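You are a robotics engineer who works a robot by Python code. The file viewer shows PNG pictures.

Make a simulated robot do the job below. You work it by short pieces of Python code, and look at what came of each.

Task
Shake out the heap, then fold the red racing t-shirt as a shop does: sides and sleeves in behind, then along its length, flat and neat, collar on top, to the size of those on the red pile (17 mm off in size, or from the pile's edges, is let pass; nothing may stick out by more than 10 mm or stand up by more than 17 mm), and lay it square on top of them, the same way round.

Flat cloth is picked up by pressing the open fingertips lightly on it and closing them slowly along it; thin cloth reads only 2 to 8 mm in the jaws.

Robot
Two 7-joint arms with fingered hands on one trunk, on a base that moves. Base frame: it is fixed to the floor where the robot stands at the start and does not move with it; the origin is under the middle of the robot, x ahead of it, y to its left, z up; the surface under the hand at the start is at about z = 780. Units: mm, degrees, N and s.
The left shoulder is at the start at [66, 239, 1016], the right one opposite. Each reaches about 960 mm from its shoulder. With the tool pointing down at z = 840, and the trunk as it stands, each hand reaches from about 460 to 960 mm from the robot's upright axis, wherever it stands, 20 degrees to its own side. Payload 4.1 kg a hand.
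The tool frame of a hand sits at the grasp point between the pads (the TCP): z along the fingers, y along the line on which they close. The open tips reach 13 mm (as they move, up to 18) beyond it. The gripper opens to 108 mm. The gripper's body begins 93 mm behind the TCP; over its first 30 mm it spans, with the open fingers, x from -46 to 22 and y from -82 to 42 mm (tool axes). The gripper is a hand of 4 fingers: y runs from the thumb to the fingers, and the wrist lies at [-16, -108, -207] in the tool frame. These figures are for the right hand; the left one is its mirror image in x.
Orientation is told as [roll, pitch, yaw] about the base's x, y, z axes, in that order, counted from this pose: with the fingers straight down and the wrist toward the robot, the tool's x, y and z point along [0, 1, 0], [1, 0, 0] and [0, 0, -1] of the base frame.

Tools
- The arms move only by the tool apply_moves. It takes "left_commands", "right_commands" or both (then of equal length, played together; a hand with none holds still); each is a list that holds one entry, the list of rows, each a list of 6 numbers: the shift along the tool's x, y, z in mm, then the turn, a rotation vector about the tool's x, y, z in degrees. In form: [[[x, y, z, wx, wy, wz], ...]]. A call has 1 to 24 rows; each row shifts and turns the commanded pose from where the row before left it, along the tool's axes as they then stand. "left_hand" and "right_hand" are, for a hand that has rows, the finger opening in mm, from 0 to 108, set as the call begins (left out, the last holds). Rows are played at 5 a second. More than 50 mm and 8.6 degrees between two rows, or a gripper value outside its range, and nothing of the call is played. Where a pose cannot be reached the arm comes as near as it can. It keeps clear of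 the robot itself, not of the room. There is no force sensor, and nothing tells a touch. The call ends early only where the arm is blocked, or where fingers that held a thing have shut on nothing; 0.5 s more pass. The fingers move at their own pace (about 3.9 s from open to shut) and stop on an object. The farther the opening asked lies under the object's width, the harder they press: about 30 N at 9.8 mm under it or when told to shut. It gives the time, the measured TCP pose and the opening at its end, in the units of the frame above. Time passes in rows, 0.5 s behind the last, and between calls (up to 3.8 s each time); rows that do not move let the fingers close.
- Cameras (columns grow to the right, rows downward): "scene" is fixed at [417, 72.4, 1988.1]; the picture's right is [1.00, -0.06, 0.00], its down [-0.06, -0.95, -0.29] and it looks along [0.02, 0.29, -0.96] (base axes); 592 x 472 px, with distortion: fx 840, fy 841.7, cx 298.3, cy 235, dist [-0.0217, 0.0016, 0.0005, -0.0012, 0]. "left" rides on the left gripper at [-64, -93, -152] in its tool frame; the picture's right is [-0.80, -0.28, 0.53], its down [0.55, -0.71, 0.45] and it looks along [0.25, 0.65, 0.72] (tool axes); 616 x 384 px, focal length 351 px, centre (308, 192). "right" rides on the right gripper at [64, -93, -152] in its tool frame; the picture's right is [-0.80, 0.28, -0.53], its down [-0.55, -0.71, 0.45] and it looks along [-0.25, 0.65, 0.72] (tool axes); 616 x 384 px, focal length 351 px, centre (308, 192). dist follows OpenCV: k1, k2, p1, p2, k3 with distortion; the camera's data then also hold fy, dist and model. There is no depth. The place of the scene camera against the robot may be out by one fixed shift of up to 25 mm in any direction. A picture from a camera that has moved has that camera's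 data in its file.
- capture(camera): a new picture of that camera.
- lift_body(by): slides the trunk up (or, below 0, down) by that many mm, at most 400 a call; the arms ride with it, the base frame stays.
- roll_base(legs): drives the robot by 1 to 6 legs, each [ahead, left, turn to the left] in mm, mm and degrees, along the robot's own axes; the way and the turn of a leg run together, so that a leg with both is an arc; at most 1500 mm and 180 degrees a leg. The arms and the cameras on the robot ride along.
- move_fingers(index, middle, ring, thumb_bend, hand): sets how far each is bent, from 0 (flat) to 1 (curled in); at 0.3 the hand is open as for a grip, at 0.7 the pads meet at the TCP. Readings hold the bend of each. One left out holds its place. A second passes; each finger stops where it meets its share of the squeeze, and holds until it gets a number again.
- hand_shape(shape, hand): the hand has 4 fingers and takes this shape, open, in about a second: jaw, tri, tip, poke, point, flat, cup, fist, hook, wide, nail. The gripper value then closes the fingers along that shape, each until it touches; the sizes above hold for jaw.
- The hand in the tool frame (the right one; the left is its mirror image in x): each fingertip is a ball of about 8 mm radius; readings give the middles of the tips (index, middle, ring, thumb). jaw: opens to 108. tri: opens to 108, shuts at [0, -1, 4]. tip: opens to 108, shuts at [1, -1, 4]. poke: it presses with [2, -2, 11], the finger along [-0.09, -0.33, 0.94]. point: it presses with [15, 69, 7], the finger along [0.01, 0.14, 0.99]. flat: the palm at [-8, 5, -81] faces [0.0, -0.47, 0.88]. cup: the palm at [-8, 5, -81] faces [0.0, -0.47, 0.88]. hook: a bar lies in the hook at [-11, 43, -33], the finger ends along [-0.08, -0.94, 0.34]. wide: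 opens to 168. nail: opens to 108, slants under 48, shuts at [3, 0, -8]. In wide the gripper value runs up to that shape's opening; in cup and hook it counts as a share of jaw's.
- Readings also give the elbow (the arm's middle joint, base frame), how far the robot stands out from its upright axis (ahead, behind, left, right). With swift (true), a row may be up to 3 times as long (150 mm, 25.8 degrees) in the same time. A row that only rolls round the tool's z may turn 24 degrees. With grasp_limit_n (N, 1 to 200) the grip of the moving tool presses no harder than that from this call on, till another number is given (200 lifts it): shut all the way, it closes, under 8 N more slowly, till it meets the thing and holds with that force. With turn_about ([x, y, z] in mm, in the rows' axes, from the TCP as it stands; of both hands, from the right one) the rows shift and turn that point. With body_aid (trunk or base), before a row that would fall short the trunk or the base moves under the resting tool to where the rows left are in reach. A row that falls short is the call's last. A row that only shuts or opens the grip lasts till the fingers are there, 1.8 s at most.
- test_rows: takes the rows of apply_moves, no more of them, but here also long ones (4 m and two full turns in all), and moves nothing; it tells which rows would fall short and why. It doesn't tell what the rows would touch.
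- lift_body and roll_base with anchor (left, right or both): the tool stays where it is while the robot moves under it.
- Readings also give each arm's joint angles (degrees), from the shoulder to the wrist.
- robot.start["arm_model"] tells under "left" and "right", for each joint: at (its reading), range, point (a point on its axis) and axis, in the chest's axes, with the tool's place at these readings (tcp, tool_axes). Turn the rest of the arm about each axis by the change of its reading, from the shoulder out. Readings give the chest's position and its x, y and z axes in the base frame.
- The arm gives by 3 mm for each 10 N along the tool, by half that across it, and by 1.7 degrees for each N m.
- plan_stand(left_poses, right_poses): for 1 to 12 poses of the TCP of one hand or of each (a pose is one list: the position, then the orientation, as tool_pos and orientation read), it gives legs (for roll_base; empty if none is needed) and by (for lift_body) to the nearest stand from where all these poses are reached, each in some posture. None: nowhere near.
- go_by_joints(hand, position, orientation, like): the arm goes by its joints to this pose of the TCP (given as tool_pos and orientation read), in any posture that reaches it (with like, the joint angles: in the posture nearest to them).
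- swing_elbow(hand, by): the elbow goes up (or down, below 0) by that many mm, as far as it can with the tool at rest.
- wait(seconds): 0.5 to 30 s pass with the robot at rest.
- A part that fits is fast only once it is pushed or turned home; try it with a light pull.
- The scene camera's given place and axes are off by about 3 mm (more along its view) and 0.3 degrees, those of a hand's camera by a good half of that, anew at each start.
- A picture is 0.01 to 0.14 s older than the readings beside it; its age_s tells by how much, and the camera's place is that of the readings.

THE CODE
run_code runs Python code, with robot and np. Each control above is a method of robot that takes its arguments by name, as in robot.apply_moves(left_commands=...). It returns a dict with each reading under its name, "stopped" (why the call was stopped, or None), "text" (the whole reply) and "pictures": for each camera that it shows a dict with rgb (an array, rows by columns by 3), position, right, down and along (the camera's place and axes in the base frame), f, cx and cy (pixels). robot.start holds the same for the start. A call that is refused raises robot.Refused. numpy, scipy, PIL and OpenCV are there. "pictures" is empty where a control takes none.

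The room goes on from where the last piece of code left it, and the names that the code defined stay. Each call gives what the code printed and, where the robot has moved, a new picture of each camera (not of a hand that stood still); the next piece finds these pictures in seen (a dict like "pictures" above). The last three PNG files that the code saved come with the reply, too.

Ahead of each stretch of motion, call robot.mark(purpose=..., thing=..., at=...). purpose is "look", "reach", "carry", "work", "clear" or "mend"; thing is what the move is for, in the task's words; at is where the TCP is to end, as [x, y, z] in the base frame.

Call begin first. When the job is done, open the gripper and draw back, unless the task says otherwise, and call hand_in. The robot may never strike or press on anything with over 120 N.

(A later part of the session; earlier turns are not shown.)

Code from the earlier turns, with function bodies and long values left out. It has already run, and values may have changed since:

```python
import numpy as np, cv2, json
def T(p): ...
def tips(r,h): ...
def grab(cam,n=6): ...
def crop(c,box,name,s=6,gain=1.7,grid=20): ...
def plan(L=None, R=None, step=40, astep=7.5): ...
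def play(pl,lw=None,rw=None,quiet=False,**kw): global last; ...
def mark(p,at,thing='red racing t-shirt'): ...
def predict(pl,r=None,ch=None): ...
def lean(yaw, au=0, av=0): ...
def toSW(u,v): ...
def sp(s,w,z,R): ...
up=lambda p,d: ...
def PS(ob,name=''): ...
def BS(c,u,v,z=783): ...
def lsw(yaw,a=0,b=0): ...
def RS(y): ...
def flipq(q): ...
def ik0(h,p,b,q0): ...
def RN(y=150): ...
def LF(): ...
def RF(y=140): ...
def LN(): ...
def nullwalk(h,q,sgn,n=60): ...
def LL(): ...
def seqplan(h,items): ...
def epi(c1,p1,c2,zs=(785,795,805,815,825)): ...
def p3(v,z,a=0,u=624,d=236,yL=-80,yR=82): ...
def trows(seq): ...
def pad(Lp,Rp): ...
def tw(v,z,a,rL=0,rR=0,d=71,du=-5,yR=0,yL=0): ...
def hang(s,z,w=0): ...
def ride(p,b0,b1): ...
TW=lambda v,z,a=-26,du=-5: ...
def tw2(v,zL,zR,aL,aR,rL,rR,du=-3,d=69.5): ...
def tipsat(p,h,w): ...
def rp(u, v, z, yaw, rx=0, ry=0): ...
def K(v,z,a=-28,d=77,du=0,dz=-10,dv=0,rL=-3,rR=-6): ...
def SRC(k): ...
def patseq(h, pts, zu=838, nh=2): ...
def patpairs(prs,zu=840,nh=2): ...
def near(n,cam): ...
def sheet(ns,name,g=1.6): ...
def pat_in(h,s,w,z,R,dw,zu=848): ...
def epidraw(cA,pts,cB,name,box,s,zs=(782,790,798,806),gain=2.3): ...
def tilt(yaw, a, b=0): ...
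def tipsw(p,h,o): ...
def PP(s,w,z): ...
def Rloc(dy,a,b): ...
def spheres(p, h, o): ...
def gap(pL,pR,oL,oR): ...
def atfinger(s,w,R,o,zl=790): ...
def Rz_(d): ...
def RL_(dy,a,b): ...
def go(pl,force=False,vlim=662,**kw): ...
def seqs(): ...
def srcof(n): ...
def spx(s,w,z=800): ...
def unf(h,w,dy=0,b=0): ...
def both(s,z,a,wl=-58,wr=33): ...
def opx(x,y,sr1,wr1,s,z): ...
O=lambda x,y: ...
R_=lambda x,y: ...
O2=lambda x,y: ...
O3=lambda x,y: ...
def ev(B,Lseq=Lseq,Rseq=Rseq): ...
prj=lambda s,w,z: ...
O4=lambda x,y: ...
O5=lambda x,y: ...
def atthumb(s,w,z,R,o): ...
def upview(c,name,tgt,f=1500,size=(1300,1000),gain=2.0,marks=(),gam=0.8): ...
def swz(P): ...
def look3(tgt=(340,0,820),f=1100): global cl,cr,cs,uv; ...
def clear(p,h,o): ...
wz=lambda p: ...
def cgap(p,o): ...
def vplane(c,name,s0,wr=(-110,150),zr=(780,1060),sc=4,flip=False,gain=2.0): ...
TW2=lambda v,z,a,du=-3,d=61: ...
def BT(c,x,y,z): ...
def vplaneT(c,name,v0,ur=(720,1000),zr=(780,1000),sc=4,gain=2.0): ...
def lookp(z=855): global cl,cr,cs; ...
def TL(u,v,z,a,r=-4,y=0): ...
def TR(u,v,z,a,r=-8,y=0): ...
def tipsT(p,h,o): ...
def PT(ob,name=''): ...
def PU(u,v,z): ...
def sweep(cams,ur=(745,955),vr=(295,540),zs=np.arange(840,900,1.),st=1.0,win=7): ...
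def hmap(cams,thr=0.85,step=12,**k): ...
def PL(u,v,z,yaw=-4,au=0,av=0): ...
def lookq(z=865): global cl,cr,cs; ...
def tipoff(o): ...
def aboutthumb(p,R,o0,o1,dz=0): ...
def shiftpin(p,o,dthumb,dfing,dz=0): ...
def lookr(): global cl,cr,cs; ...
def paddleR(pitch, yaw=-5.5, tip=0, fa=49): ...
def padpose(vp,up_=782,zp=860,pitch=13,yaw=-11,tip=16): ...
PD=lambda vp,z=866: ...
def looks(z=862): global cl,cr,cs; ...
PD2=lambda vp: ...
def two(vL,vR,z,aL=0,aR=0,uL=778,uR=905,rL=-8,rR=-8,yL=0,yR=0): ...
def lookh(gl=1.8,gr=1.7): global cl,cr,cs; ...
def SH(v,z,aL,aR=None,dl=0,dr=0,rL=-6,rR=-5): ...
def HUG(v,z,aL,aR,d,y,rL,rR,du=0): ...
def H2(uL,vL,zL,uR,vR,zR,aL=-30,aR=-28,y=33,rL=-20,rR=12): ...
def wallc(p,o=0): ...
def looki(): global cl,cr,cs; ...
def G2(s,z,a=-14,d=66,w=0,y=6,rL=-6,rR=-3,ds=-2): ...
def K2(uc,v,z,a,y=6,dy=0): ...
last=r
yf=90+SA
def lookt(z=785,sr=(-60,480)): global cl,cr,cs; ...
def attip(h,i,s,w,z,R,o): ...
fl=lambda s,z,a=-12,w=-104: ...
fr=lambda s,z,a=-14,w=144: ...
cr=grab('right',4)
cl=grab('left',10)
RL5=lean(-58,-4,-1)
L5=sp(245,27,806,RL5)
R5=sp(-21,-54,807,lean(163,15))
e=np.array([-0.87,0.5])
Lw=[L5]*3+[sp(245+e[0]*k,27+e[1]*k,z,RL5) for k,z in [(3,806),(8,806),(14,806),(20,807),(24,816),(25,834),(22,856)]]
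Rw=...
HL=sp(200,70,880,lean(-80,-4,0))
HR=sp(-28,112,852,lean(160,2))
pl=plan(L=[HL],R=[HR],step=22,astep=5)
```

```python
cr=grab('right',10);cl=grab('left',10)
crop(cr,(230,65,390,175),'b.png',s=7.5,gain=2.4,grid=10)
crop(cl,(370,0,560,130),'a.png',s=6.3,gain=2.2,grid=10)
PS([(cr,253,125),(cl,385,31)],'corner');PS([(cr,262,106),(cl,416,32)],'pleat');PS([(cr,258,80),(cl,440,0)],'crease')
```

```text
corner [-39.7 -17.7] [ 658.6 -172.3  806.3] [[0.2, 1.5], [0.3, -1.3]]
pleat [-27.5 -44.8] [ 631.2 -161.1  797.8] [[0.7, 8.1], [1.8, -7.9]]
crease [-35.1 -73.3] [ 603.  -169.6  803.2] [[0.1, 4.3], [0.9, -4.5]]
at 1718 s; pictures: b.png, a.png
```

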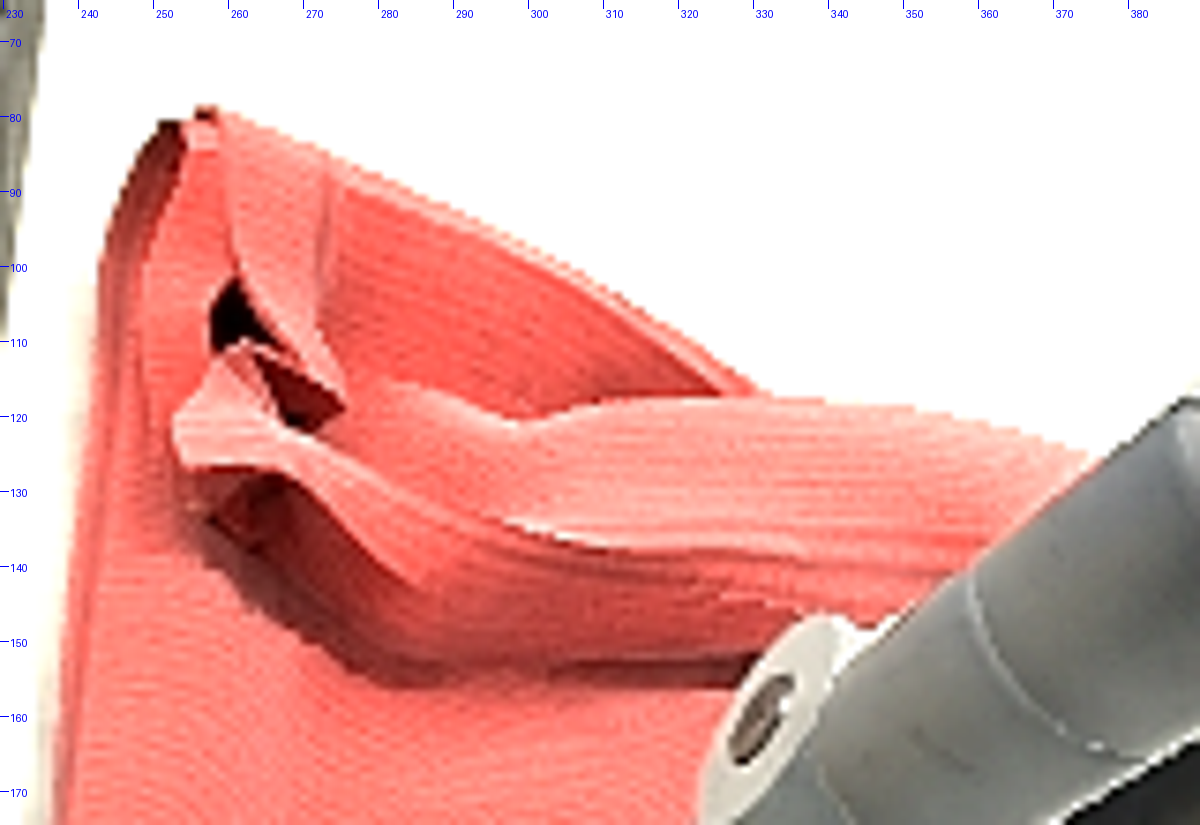

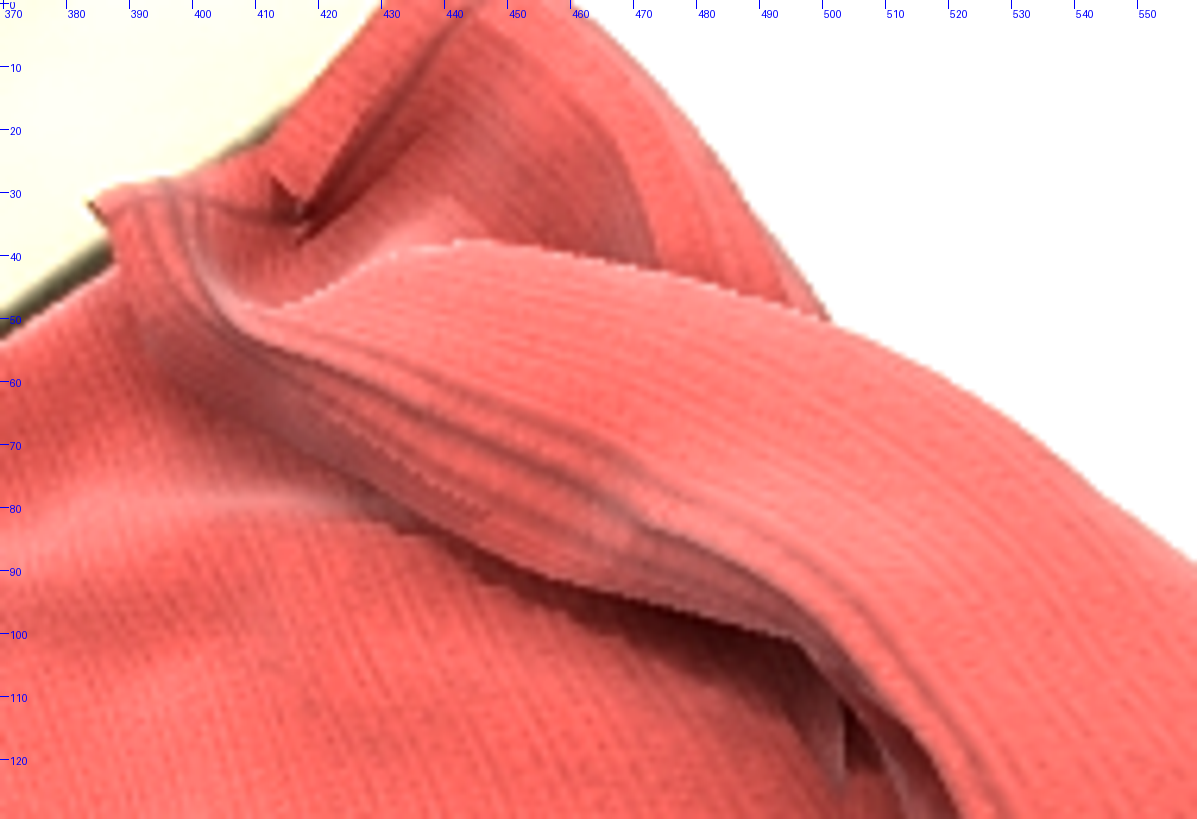

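```python
RH=lsw(yf+14,-2,-2)
G=sp(-33,-26,803.5,RH);print(tipsw(G,'right',26))
mark('mend',G,thing='near hem corner of the red racing t-shirt')
pl=plan(R=[sp(-34,10,858,lsw(yf+30,-2,-2)),up(G,34),up(G,12),G],step=[24,16,11,5],astep=7);predict(pl)
r=go(pl,rw=26,quiet=True)
G2=sp(-28,-27,803.5,RH)
play({'right':seqplan('right',[(G2,1.4),(None,3)])},rw=0,quiet=True)
Rw=[sp(-30,-32,818,RH),sp(-33,-55,842,lsw(yf+10,-4,-8)),sp(-35,-82,852,lsw(yf+8,-4,-14))]
r=go(plan(R=Rw,step=[8,11,11]))
lookt()
crop(cl,(330,0,616,200),'a.png',s=4,gain=2.2);crop(cr,(100,100,450,384),'b.png',s=3,gain=2)
```

```text
[[-15.0, -40.0, 799.7], [-10.0, -21.0, 800.5], [-6.0, -4.0, 805.2], [-54.0, -20.0, 800.2]]
right q [ 60.  75. -91.  95. -45.  45.  84.] elbow [ 482. -487. 1158.] vmax -331.0 zmin 1145.0 err 0.0
t=1726.0 stopped=None
 left: uvz=[739.4  70.8 878.9] rpy_t=[  4.   -0.5 -79.8] w=27.4 q=[89.4, 33.6, -104.1, 73.9, -41.1, 33.4, 117.5] el=[ 505.  411. 1204.]
 right: uvz=[ 594.4 -170.8  851.3] rpy_t=[-14.3  -1.9 100.3] w=0.0 q=[56.3, 89.9, -89.2, 117.4, -52.8, 25.7, 89.1] el=[ 409. -532. 1209.]
 base uv=[96. 27.] hd=9.8 chest z=1170.4
 err {'right': [0.1, -1.0, -0.7]}
{10: (-88, 124), 40: (-85, 119), 70: (-83, 117), 100: (-84, 110), 130: (-89, 105), 160: (-91, 116), 190: (-92, 84), 220: (-92, 99), 250: (-94, 89), 280: (-93, 95), 310: (-90, 90), 340: (-85, 65)}
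at 1726 s; pictures: scene, right, o.png, a.png, b.png
```

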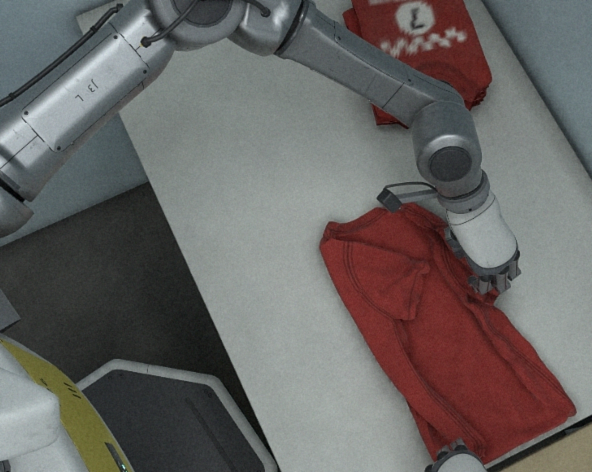

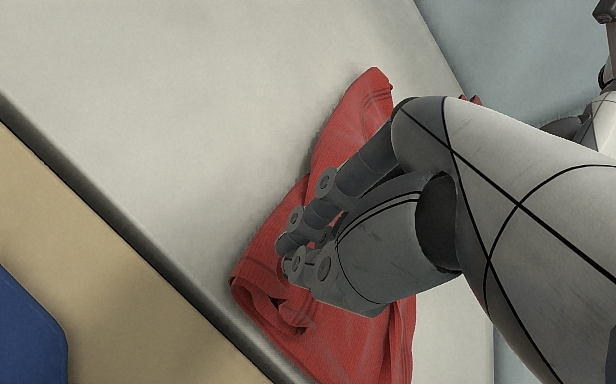

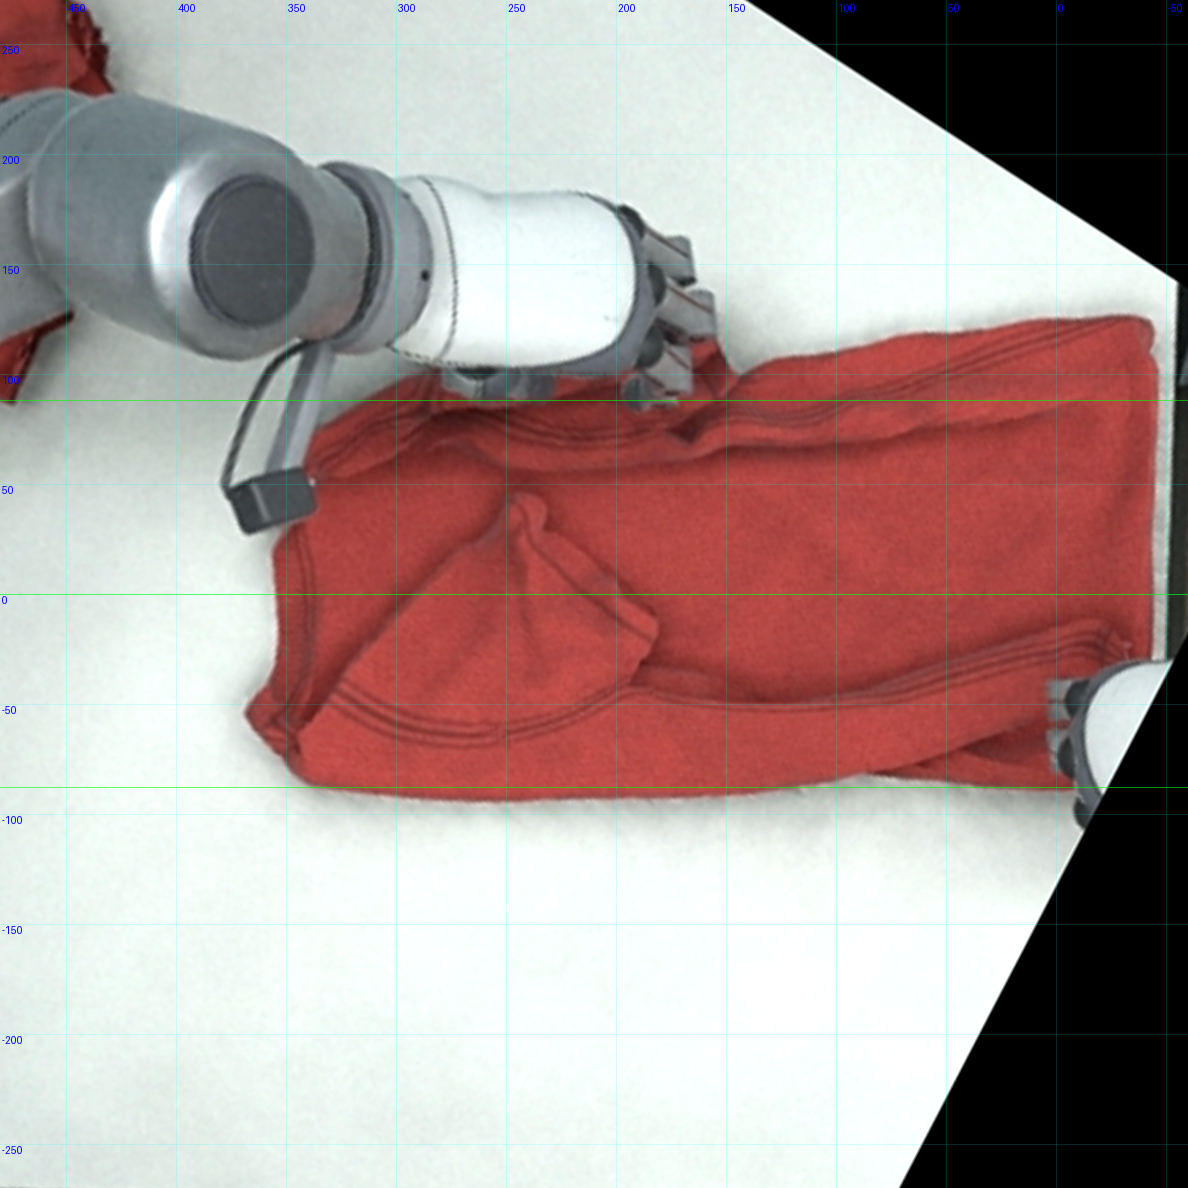

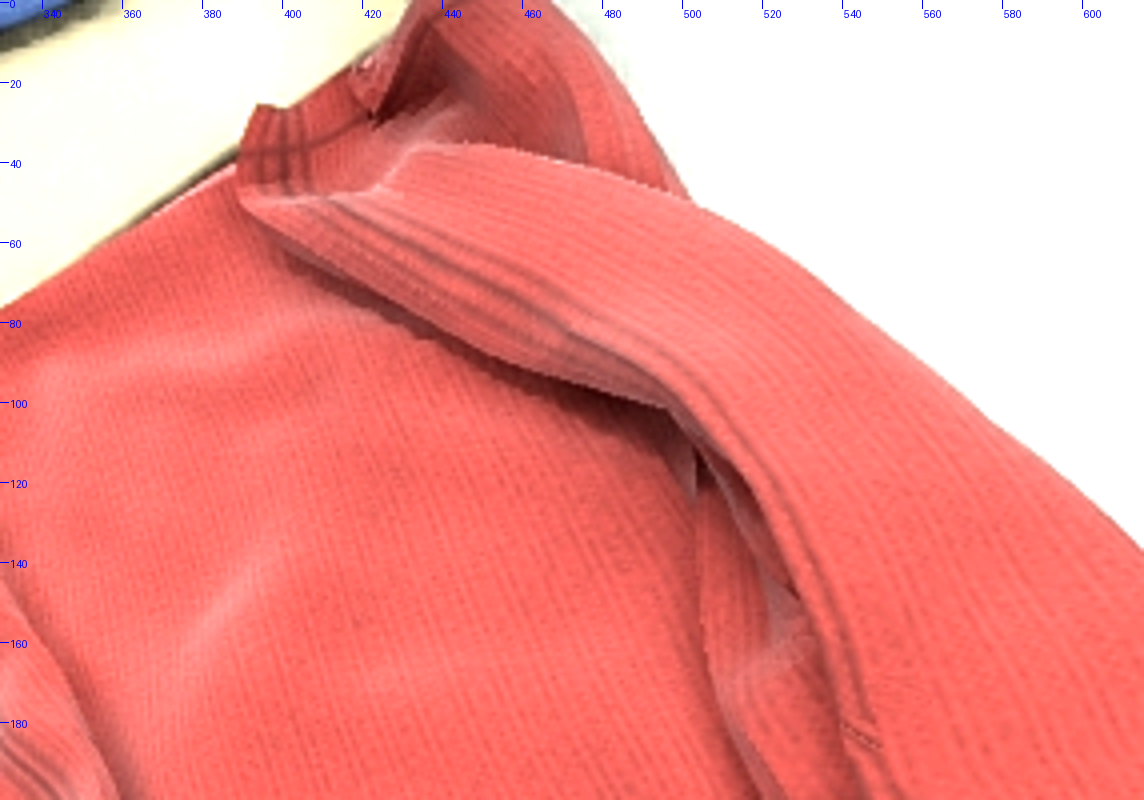

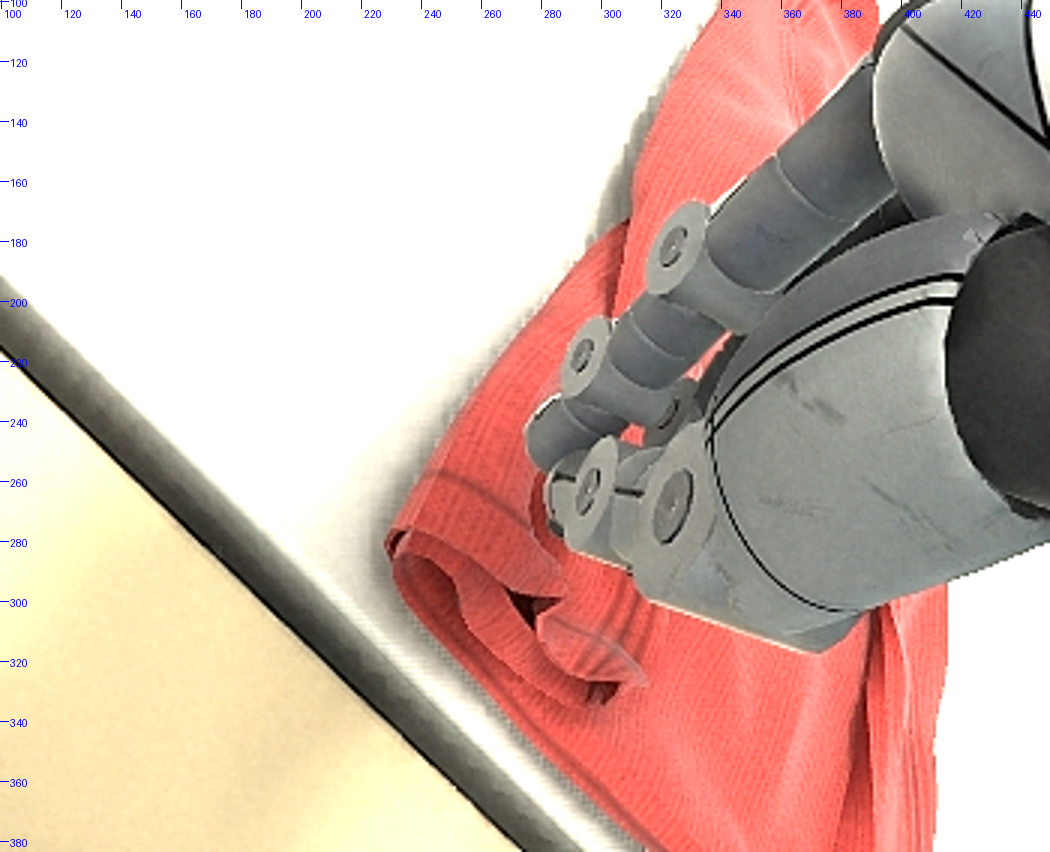

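```python
print([BS(cr,*p,793) for p in [(314,326),(299,333),(279,303),(288,297),(230,278)]],[BS(cr,*p,783) for p in [(260,337),(290,365)]])
RH=lsw(yf+12,2,-1)
G=sp(-29,-30,799.3,RH);print(tipsw(G,'right',24))
pl=plan(R=[sp(-31,-42,838,lsw(yf+11,0,-4)),up(G,12),G],step=[16,12,4.5],astep=5)
r=go(pl,rw=24,quiet=True)
G2=sp(-22,-31,799,RH)
play({'right':seqplan('right',[(G2,1.8),(None,3)])},rw=0,quiet=True)
Rw=[sp(-24,-34,812,RH),sp(-28,-42,828,lsw(yf+11,-2,-4))]
r=go(plan(R=Rw,step=[7,9]))
lookt()
crop(cl,(330,0,616,200),'a.png',s=4,gain=2.2);crop(cr,(100,100,450,384),'b.png',s=3,gain=2)
```

```text
[array([-17., -10.]), array([-30., -21.]), array([-25., -47.]), array([-16., -42.]), array([-37., -87.])] [array([-47., -42.]), array([-46.,  -9.])]
[[-12.0, -43.0, 794.5], [-8.0, -24.0, 794.6], [-4.0, -7.0, 798.8], [-49.0, -25.0, 797.3]]
t=1731.8 stopped=None
 left: uvz=[739.4  70.8 878.9] rpy_t=[  4.   -0.5 -79.8] w=27.4 q=[89.5, 33.7, -104.1, 74.0, -41.1, 33.3, 117.5] el=[ 505.  411. 1204.]
 right: uvz=[ 634.3 -162.6  827.3] rpy_t=[ -4.4  -1.2 103.3] w=0.0 q=[59.5, 79.9, -89.1, 102.7, -48.3, 40.4, 89.6] el=[ 460. -500. 1179.]
 base uv=[96. 27.] hd=9.8 chest z=1170.4
 err {'right': [0.3, -1.2, -0.7]}
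{10: (-88, 124), 40: (-85, 119), 70: (-80, 117), 100: (-80, 110), 130: (-86, 105), 160: (-89, 116), 190: (-90, 84), 220: (-91, 98), 250: (-94, 89), 280: (-93, 98), 310: (-91, 89), 340: (-86, 65)}
at 1732 s; pictures: scene, right, o.png, a.png, b.png
```

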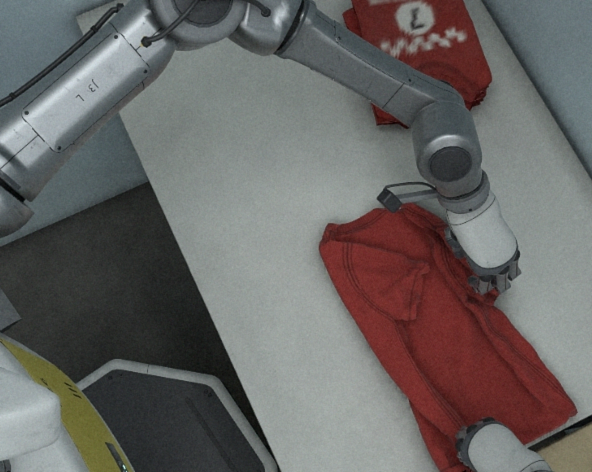

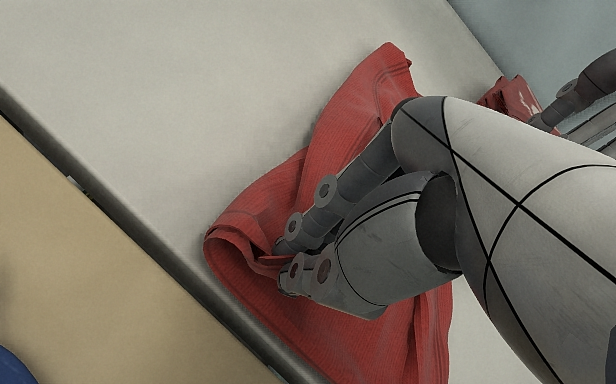

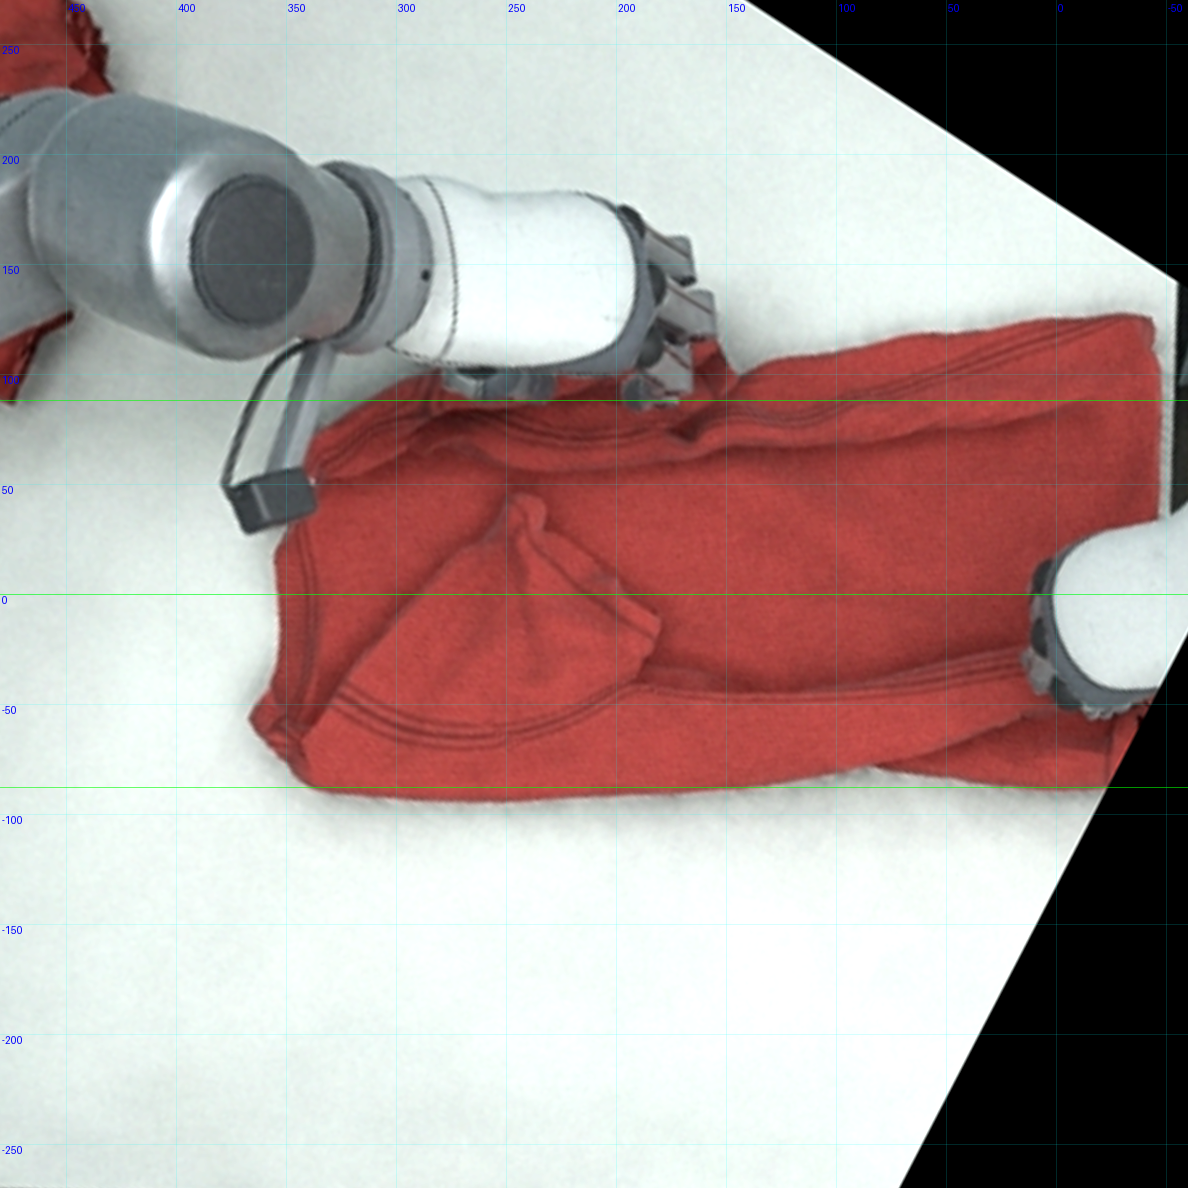

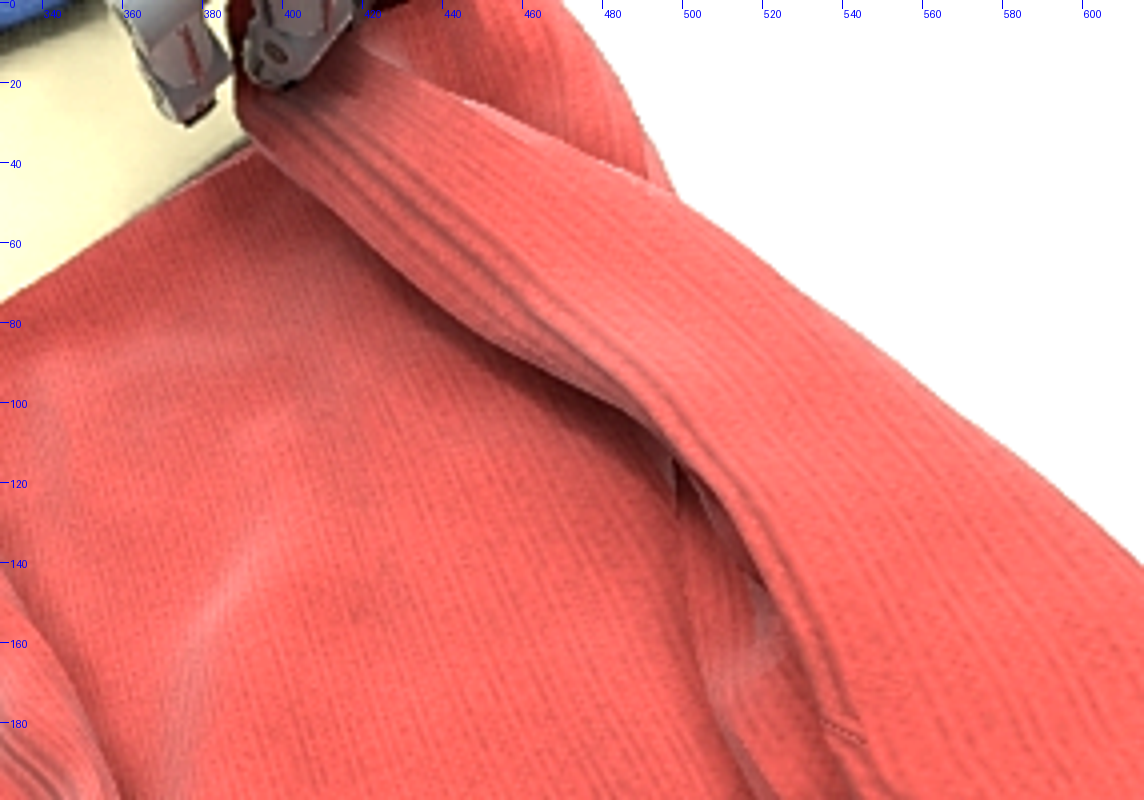

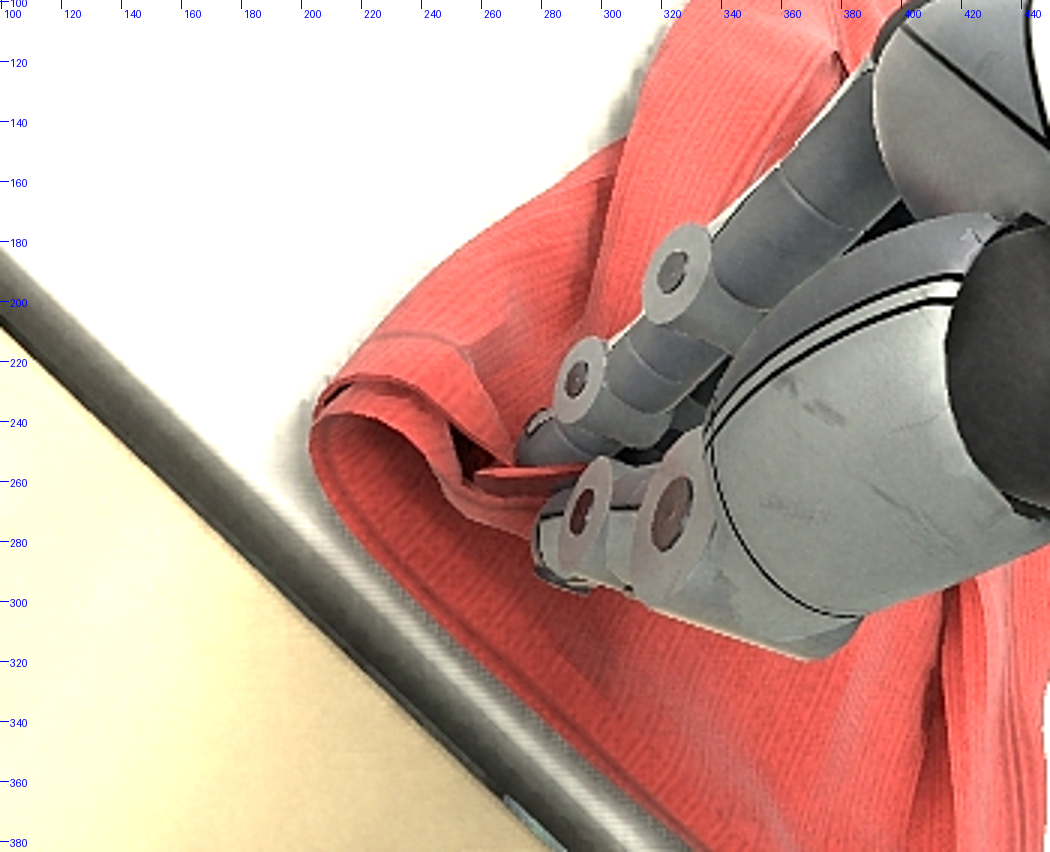

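```python
print({k:v for k,v in last.items() if 'bend' in k.lower()})
r=robot.move_fingers(index=0.5,hand='right');last=r
Rw=[sp(-32,-56,846,lsw(yf+10,-4,-10)),sp(-35,-72,858,lsw(yf+9,-5,-14))]
r=go(plan(R=Rw,step=9))
print({k:v for k,v in last.items() if 'bend' in k.lower()})
lookt()
crop(cr,(100,100,450,384),'b.png',s=3,gain=2)
```

```text
{'left_bend': [0.61, 0.6, 0.61, 0.6], 'right_bend': [0.69, 0.7, 0.72, 0.7]}
t=1735.5 stopped=None
 left: uvz=[739.2  70.7 879. ] rpy_t=[  4.   -0.5 -79.8] w=27.4 q=[89.4, 33.6, -104.1, 73.9, -41.1, 33.4, 117.5] el=[ 505.  411. 1204.]
 right: uvz=[ 604.6 -170.9  857.8] rpy_t=[-14.5  -2.6 101.5] w=18.0 q=[54.8, 89.5, -86.1, 115.7, -50.3, 28.4, 86.4] el=[ 409. -532. 1206.]
 base uv=[96. 27.] hd=9.8 chest z=1170.4
 err {'right': [0.3, -1.4, -0.2]}
{'left_bend': [0.61, 0.6, 0.61, 0.6], 'right_bend': [0.32, 0.76, 0.72, 0.82]}
{10: (-96, 124), 40: (-92, 119), 70: (-88, 117), 100: (-90, 110), 130: (-93, 105), 160: (-93, 116), 190: (-93, 84), 220: (-93, 99), 250: (-95, 89), 280: (-95, 95), 310: (-92, 89), 340: (-86, 65)}
at 1736 s; pictures: scene, right, o.png, b.png
```

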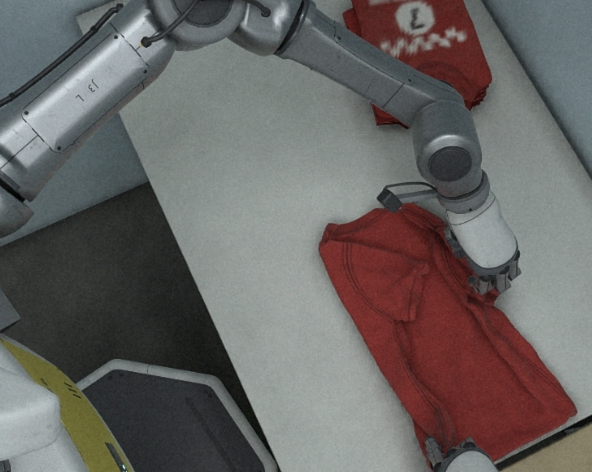

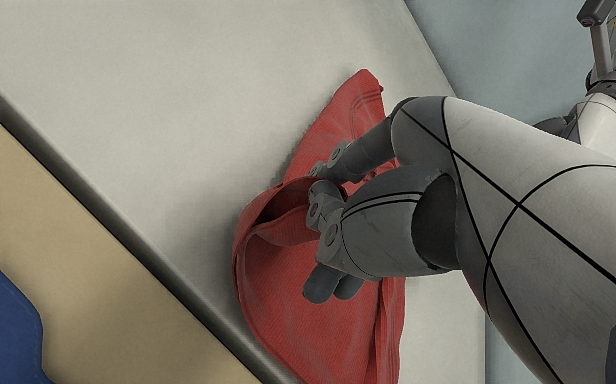

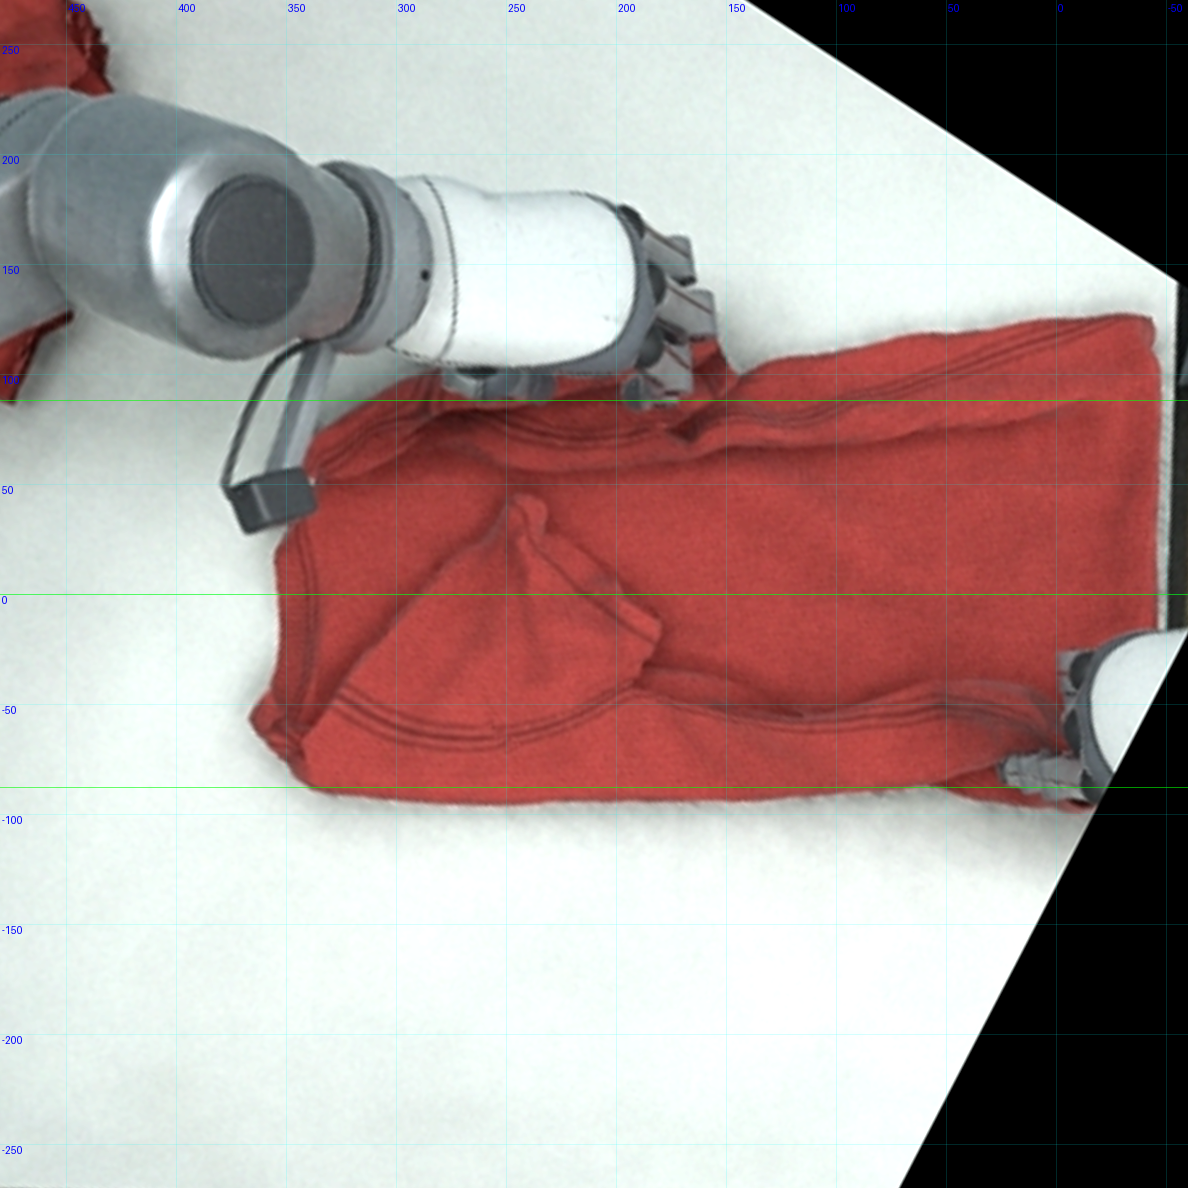

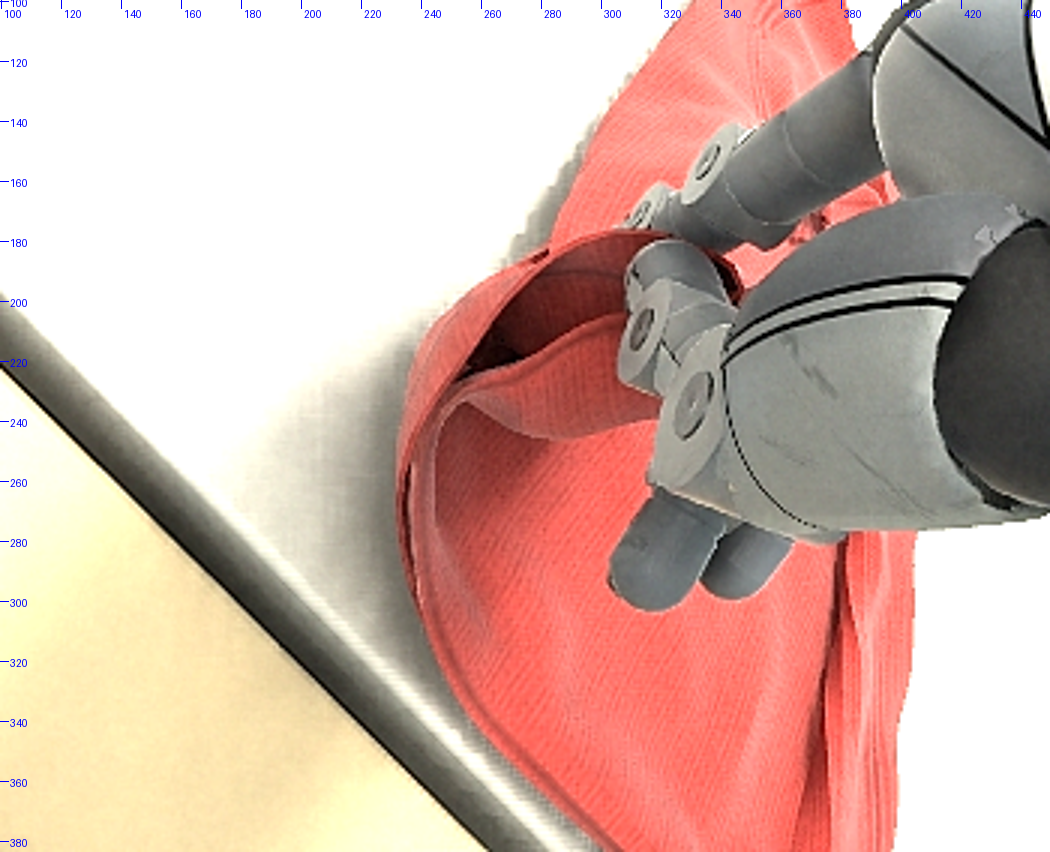

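```python
swz=lambda x:[*toSW(*T(x)[:2]).round(0).tolist(),round(float(x[2]),1)]
print([swz(x) for x in tips(last,'right')])
R1=sp(-42,-56,842,lsw(yf+9,-5,-8));R2=sp(-50,-44,818,lsw(yf+9,-4,-2))
t=np.array(last['right_fingertips']);print([swz(R2[0]+R2[1]@x) for x in t])
r=go(plan(R=[R1,R2],step=9))
lookt()
crop(cr,(100,100,450,384),'b.png',s=3,gain=2);crop(cl,(330,0,616,200),'a.png',s=4,gain=2.2)
```

```text
[[17.0, -89.0, 851.5], [-46.0, -60.0, 863.8], [-32.0, -46.0, 864.6], [-8.0, -91.0, 873.5]]
[[4.0, -62.0, 814.5], [-59.0, -31.0, 821.5], [-46.0, -17.0, 819.2], [-21.0, -59.0, 836.8]]
t=1737.3 stopped=None
 left: uvz=[739.6  70.6 878.7] rpy_t=[  4.   -0.5 -79.8] w=27.4 q=[89.5, 33.7, -104.2, 74.0, -41.1, 33.3, 117.5] el=[ 505.  411. 1204.]
 right: uvz=[ 632.7 -184.3  817.6] rpy_t=[ -2.5  -3.9 101.1] w=18.0 q=[54.7, 81.3, -86.8, 100.7, -42.8, 41.9, 84.1] el=[ 445. -511. 1171.]
 base uv=[96. 27.] hd=9.8 chest z=1170.4
 err {'right': [-0.1, -0.8, -0.4]}
{10: (-97, 124), 40: (-91, 119), 70: (-85, 117), 100: (-88, 110), 130: (-91, 105), 160: (-93, 116), 190: (-93, 84), 220: (-93, 99), 250: (-95, 89), 280: (-94, 98), 310: (-92, 89), 340: (-86, 65)}
at 1737 s; pictures: scene, right, o.png, b.png, a.png
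```

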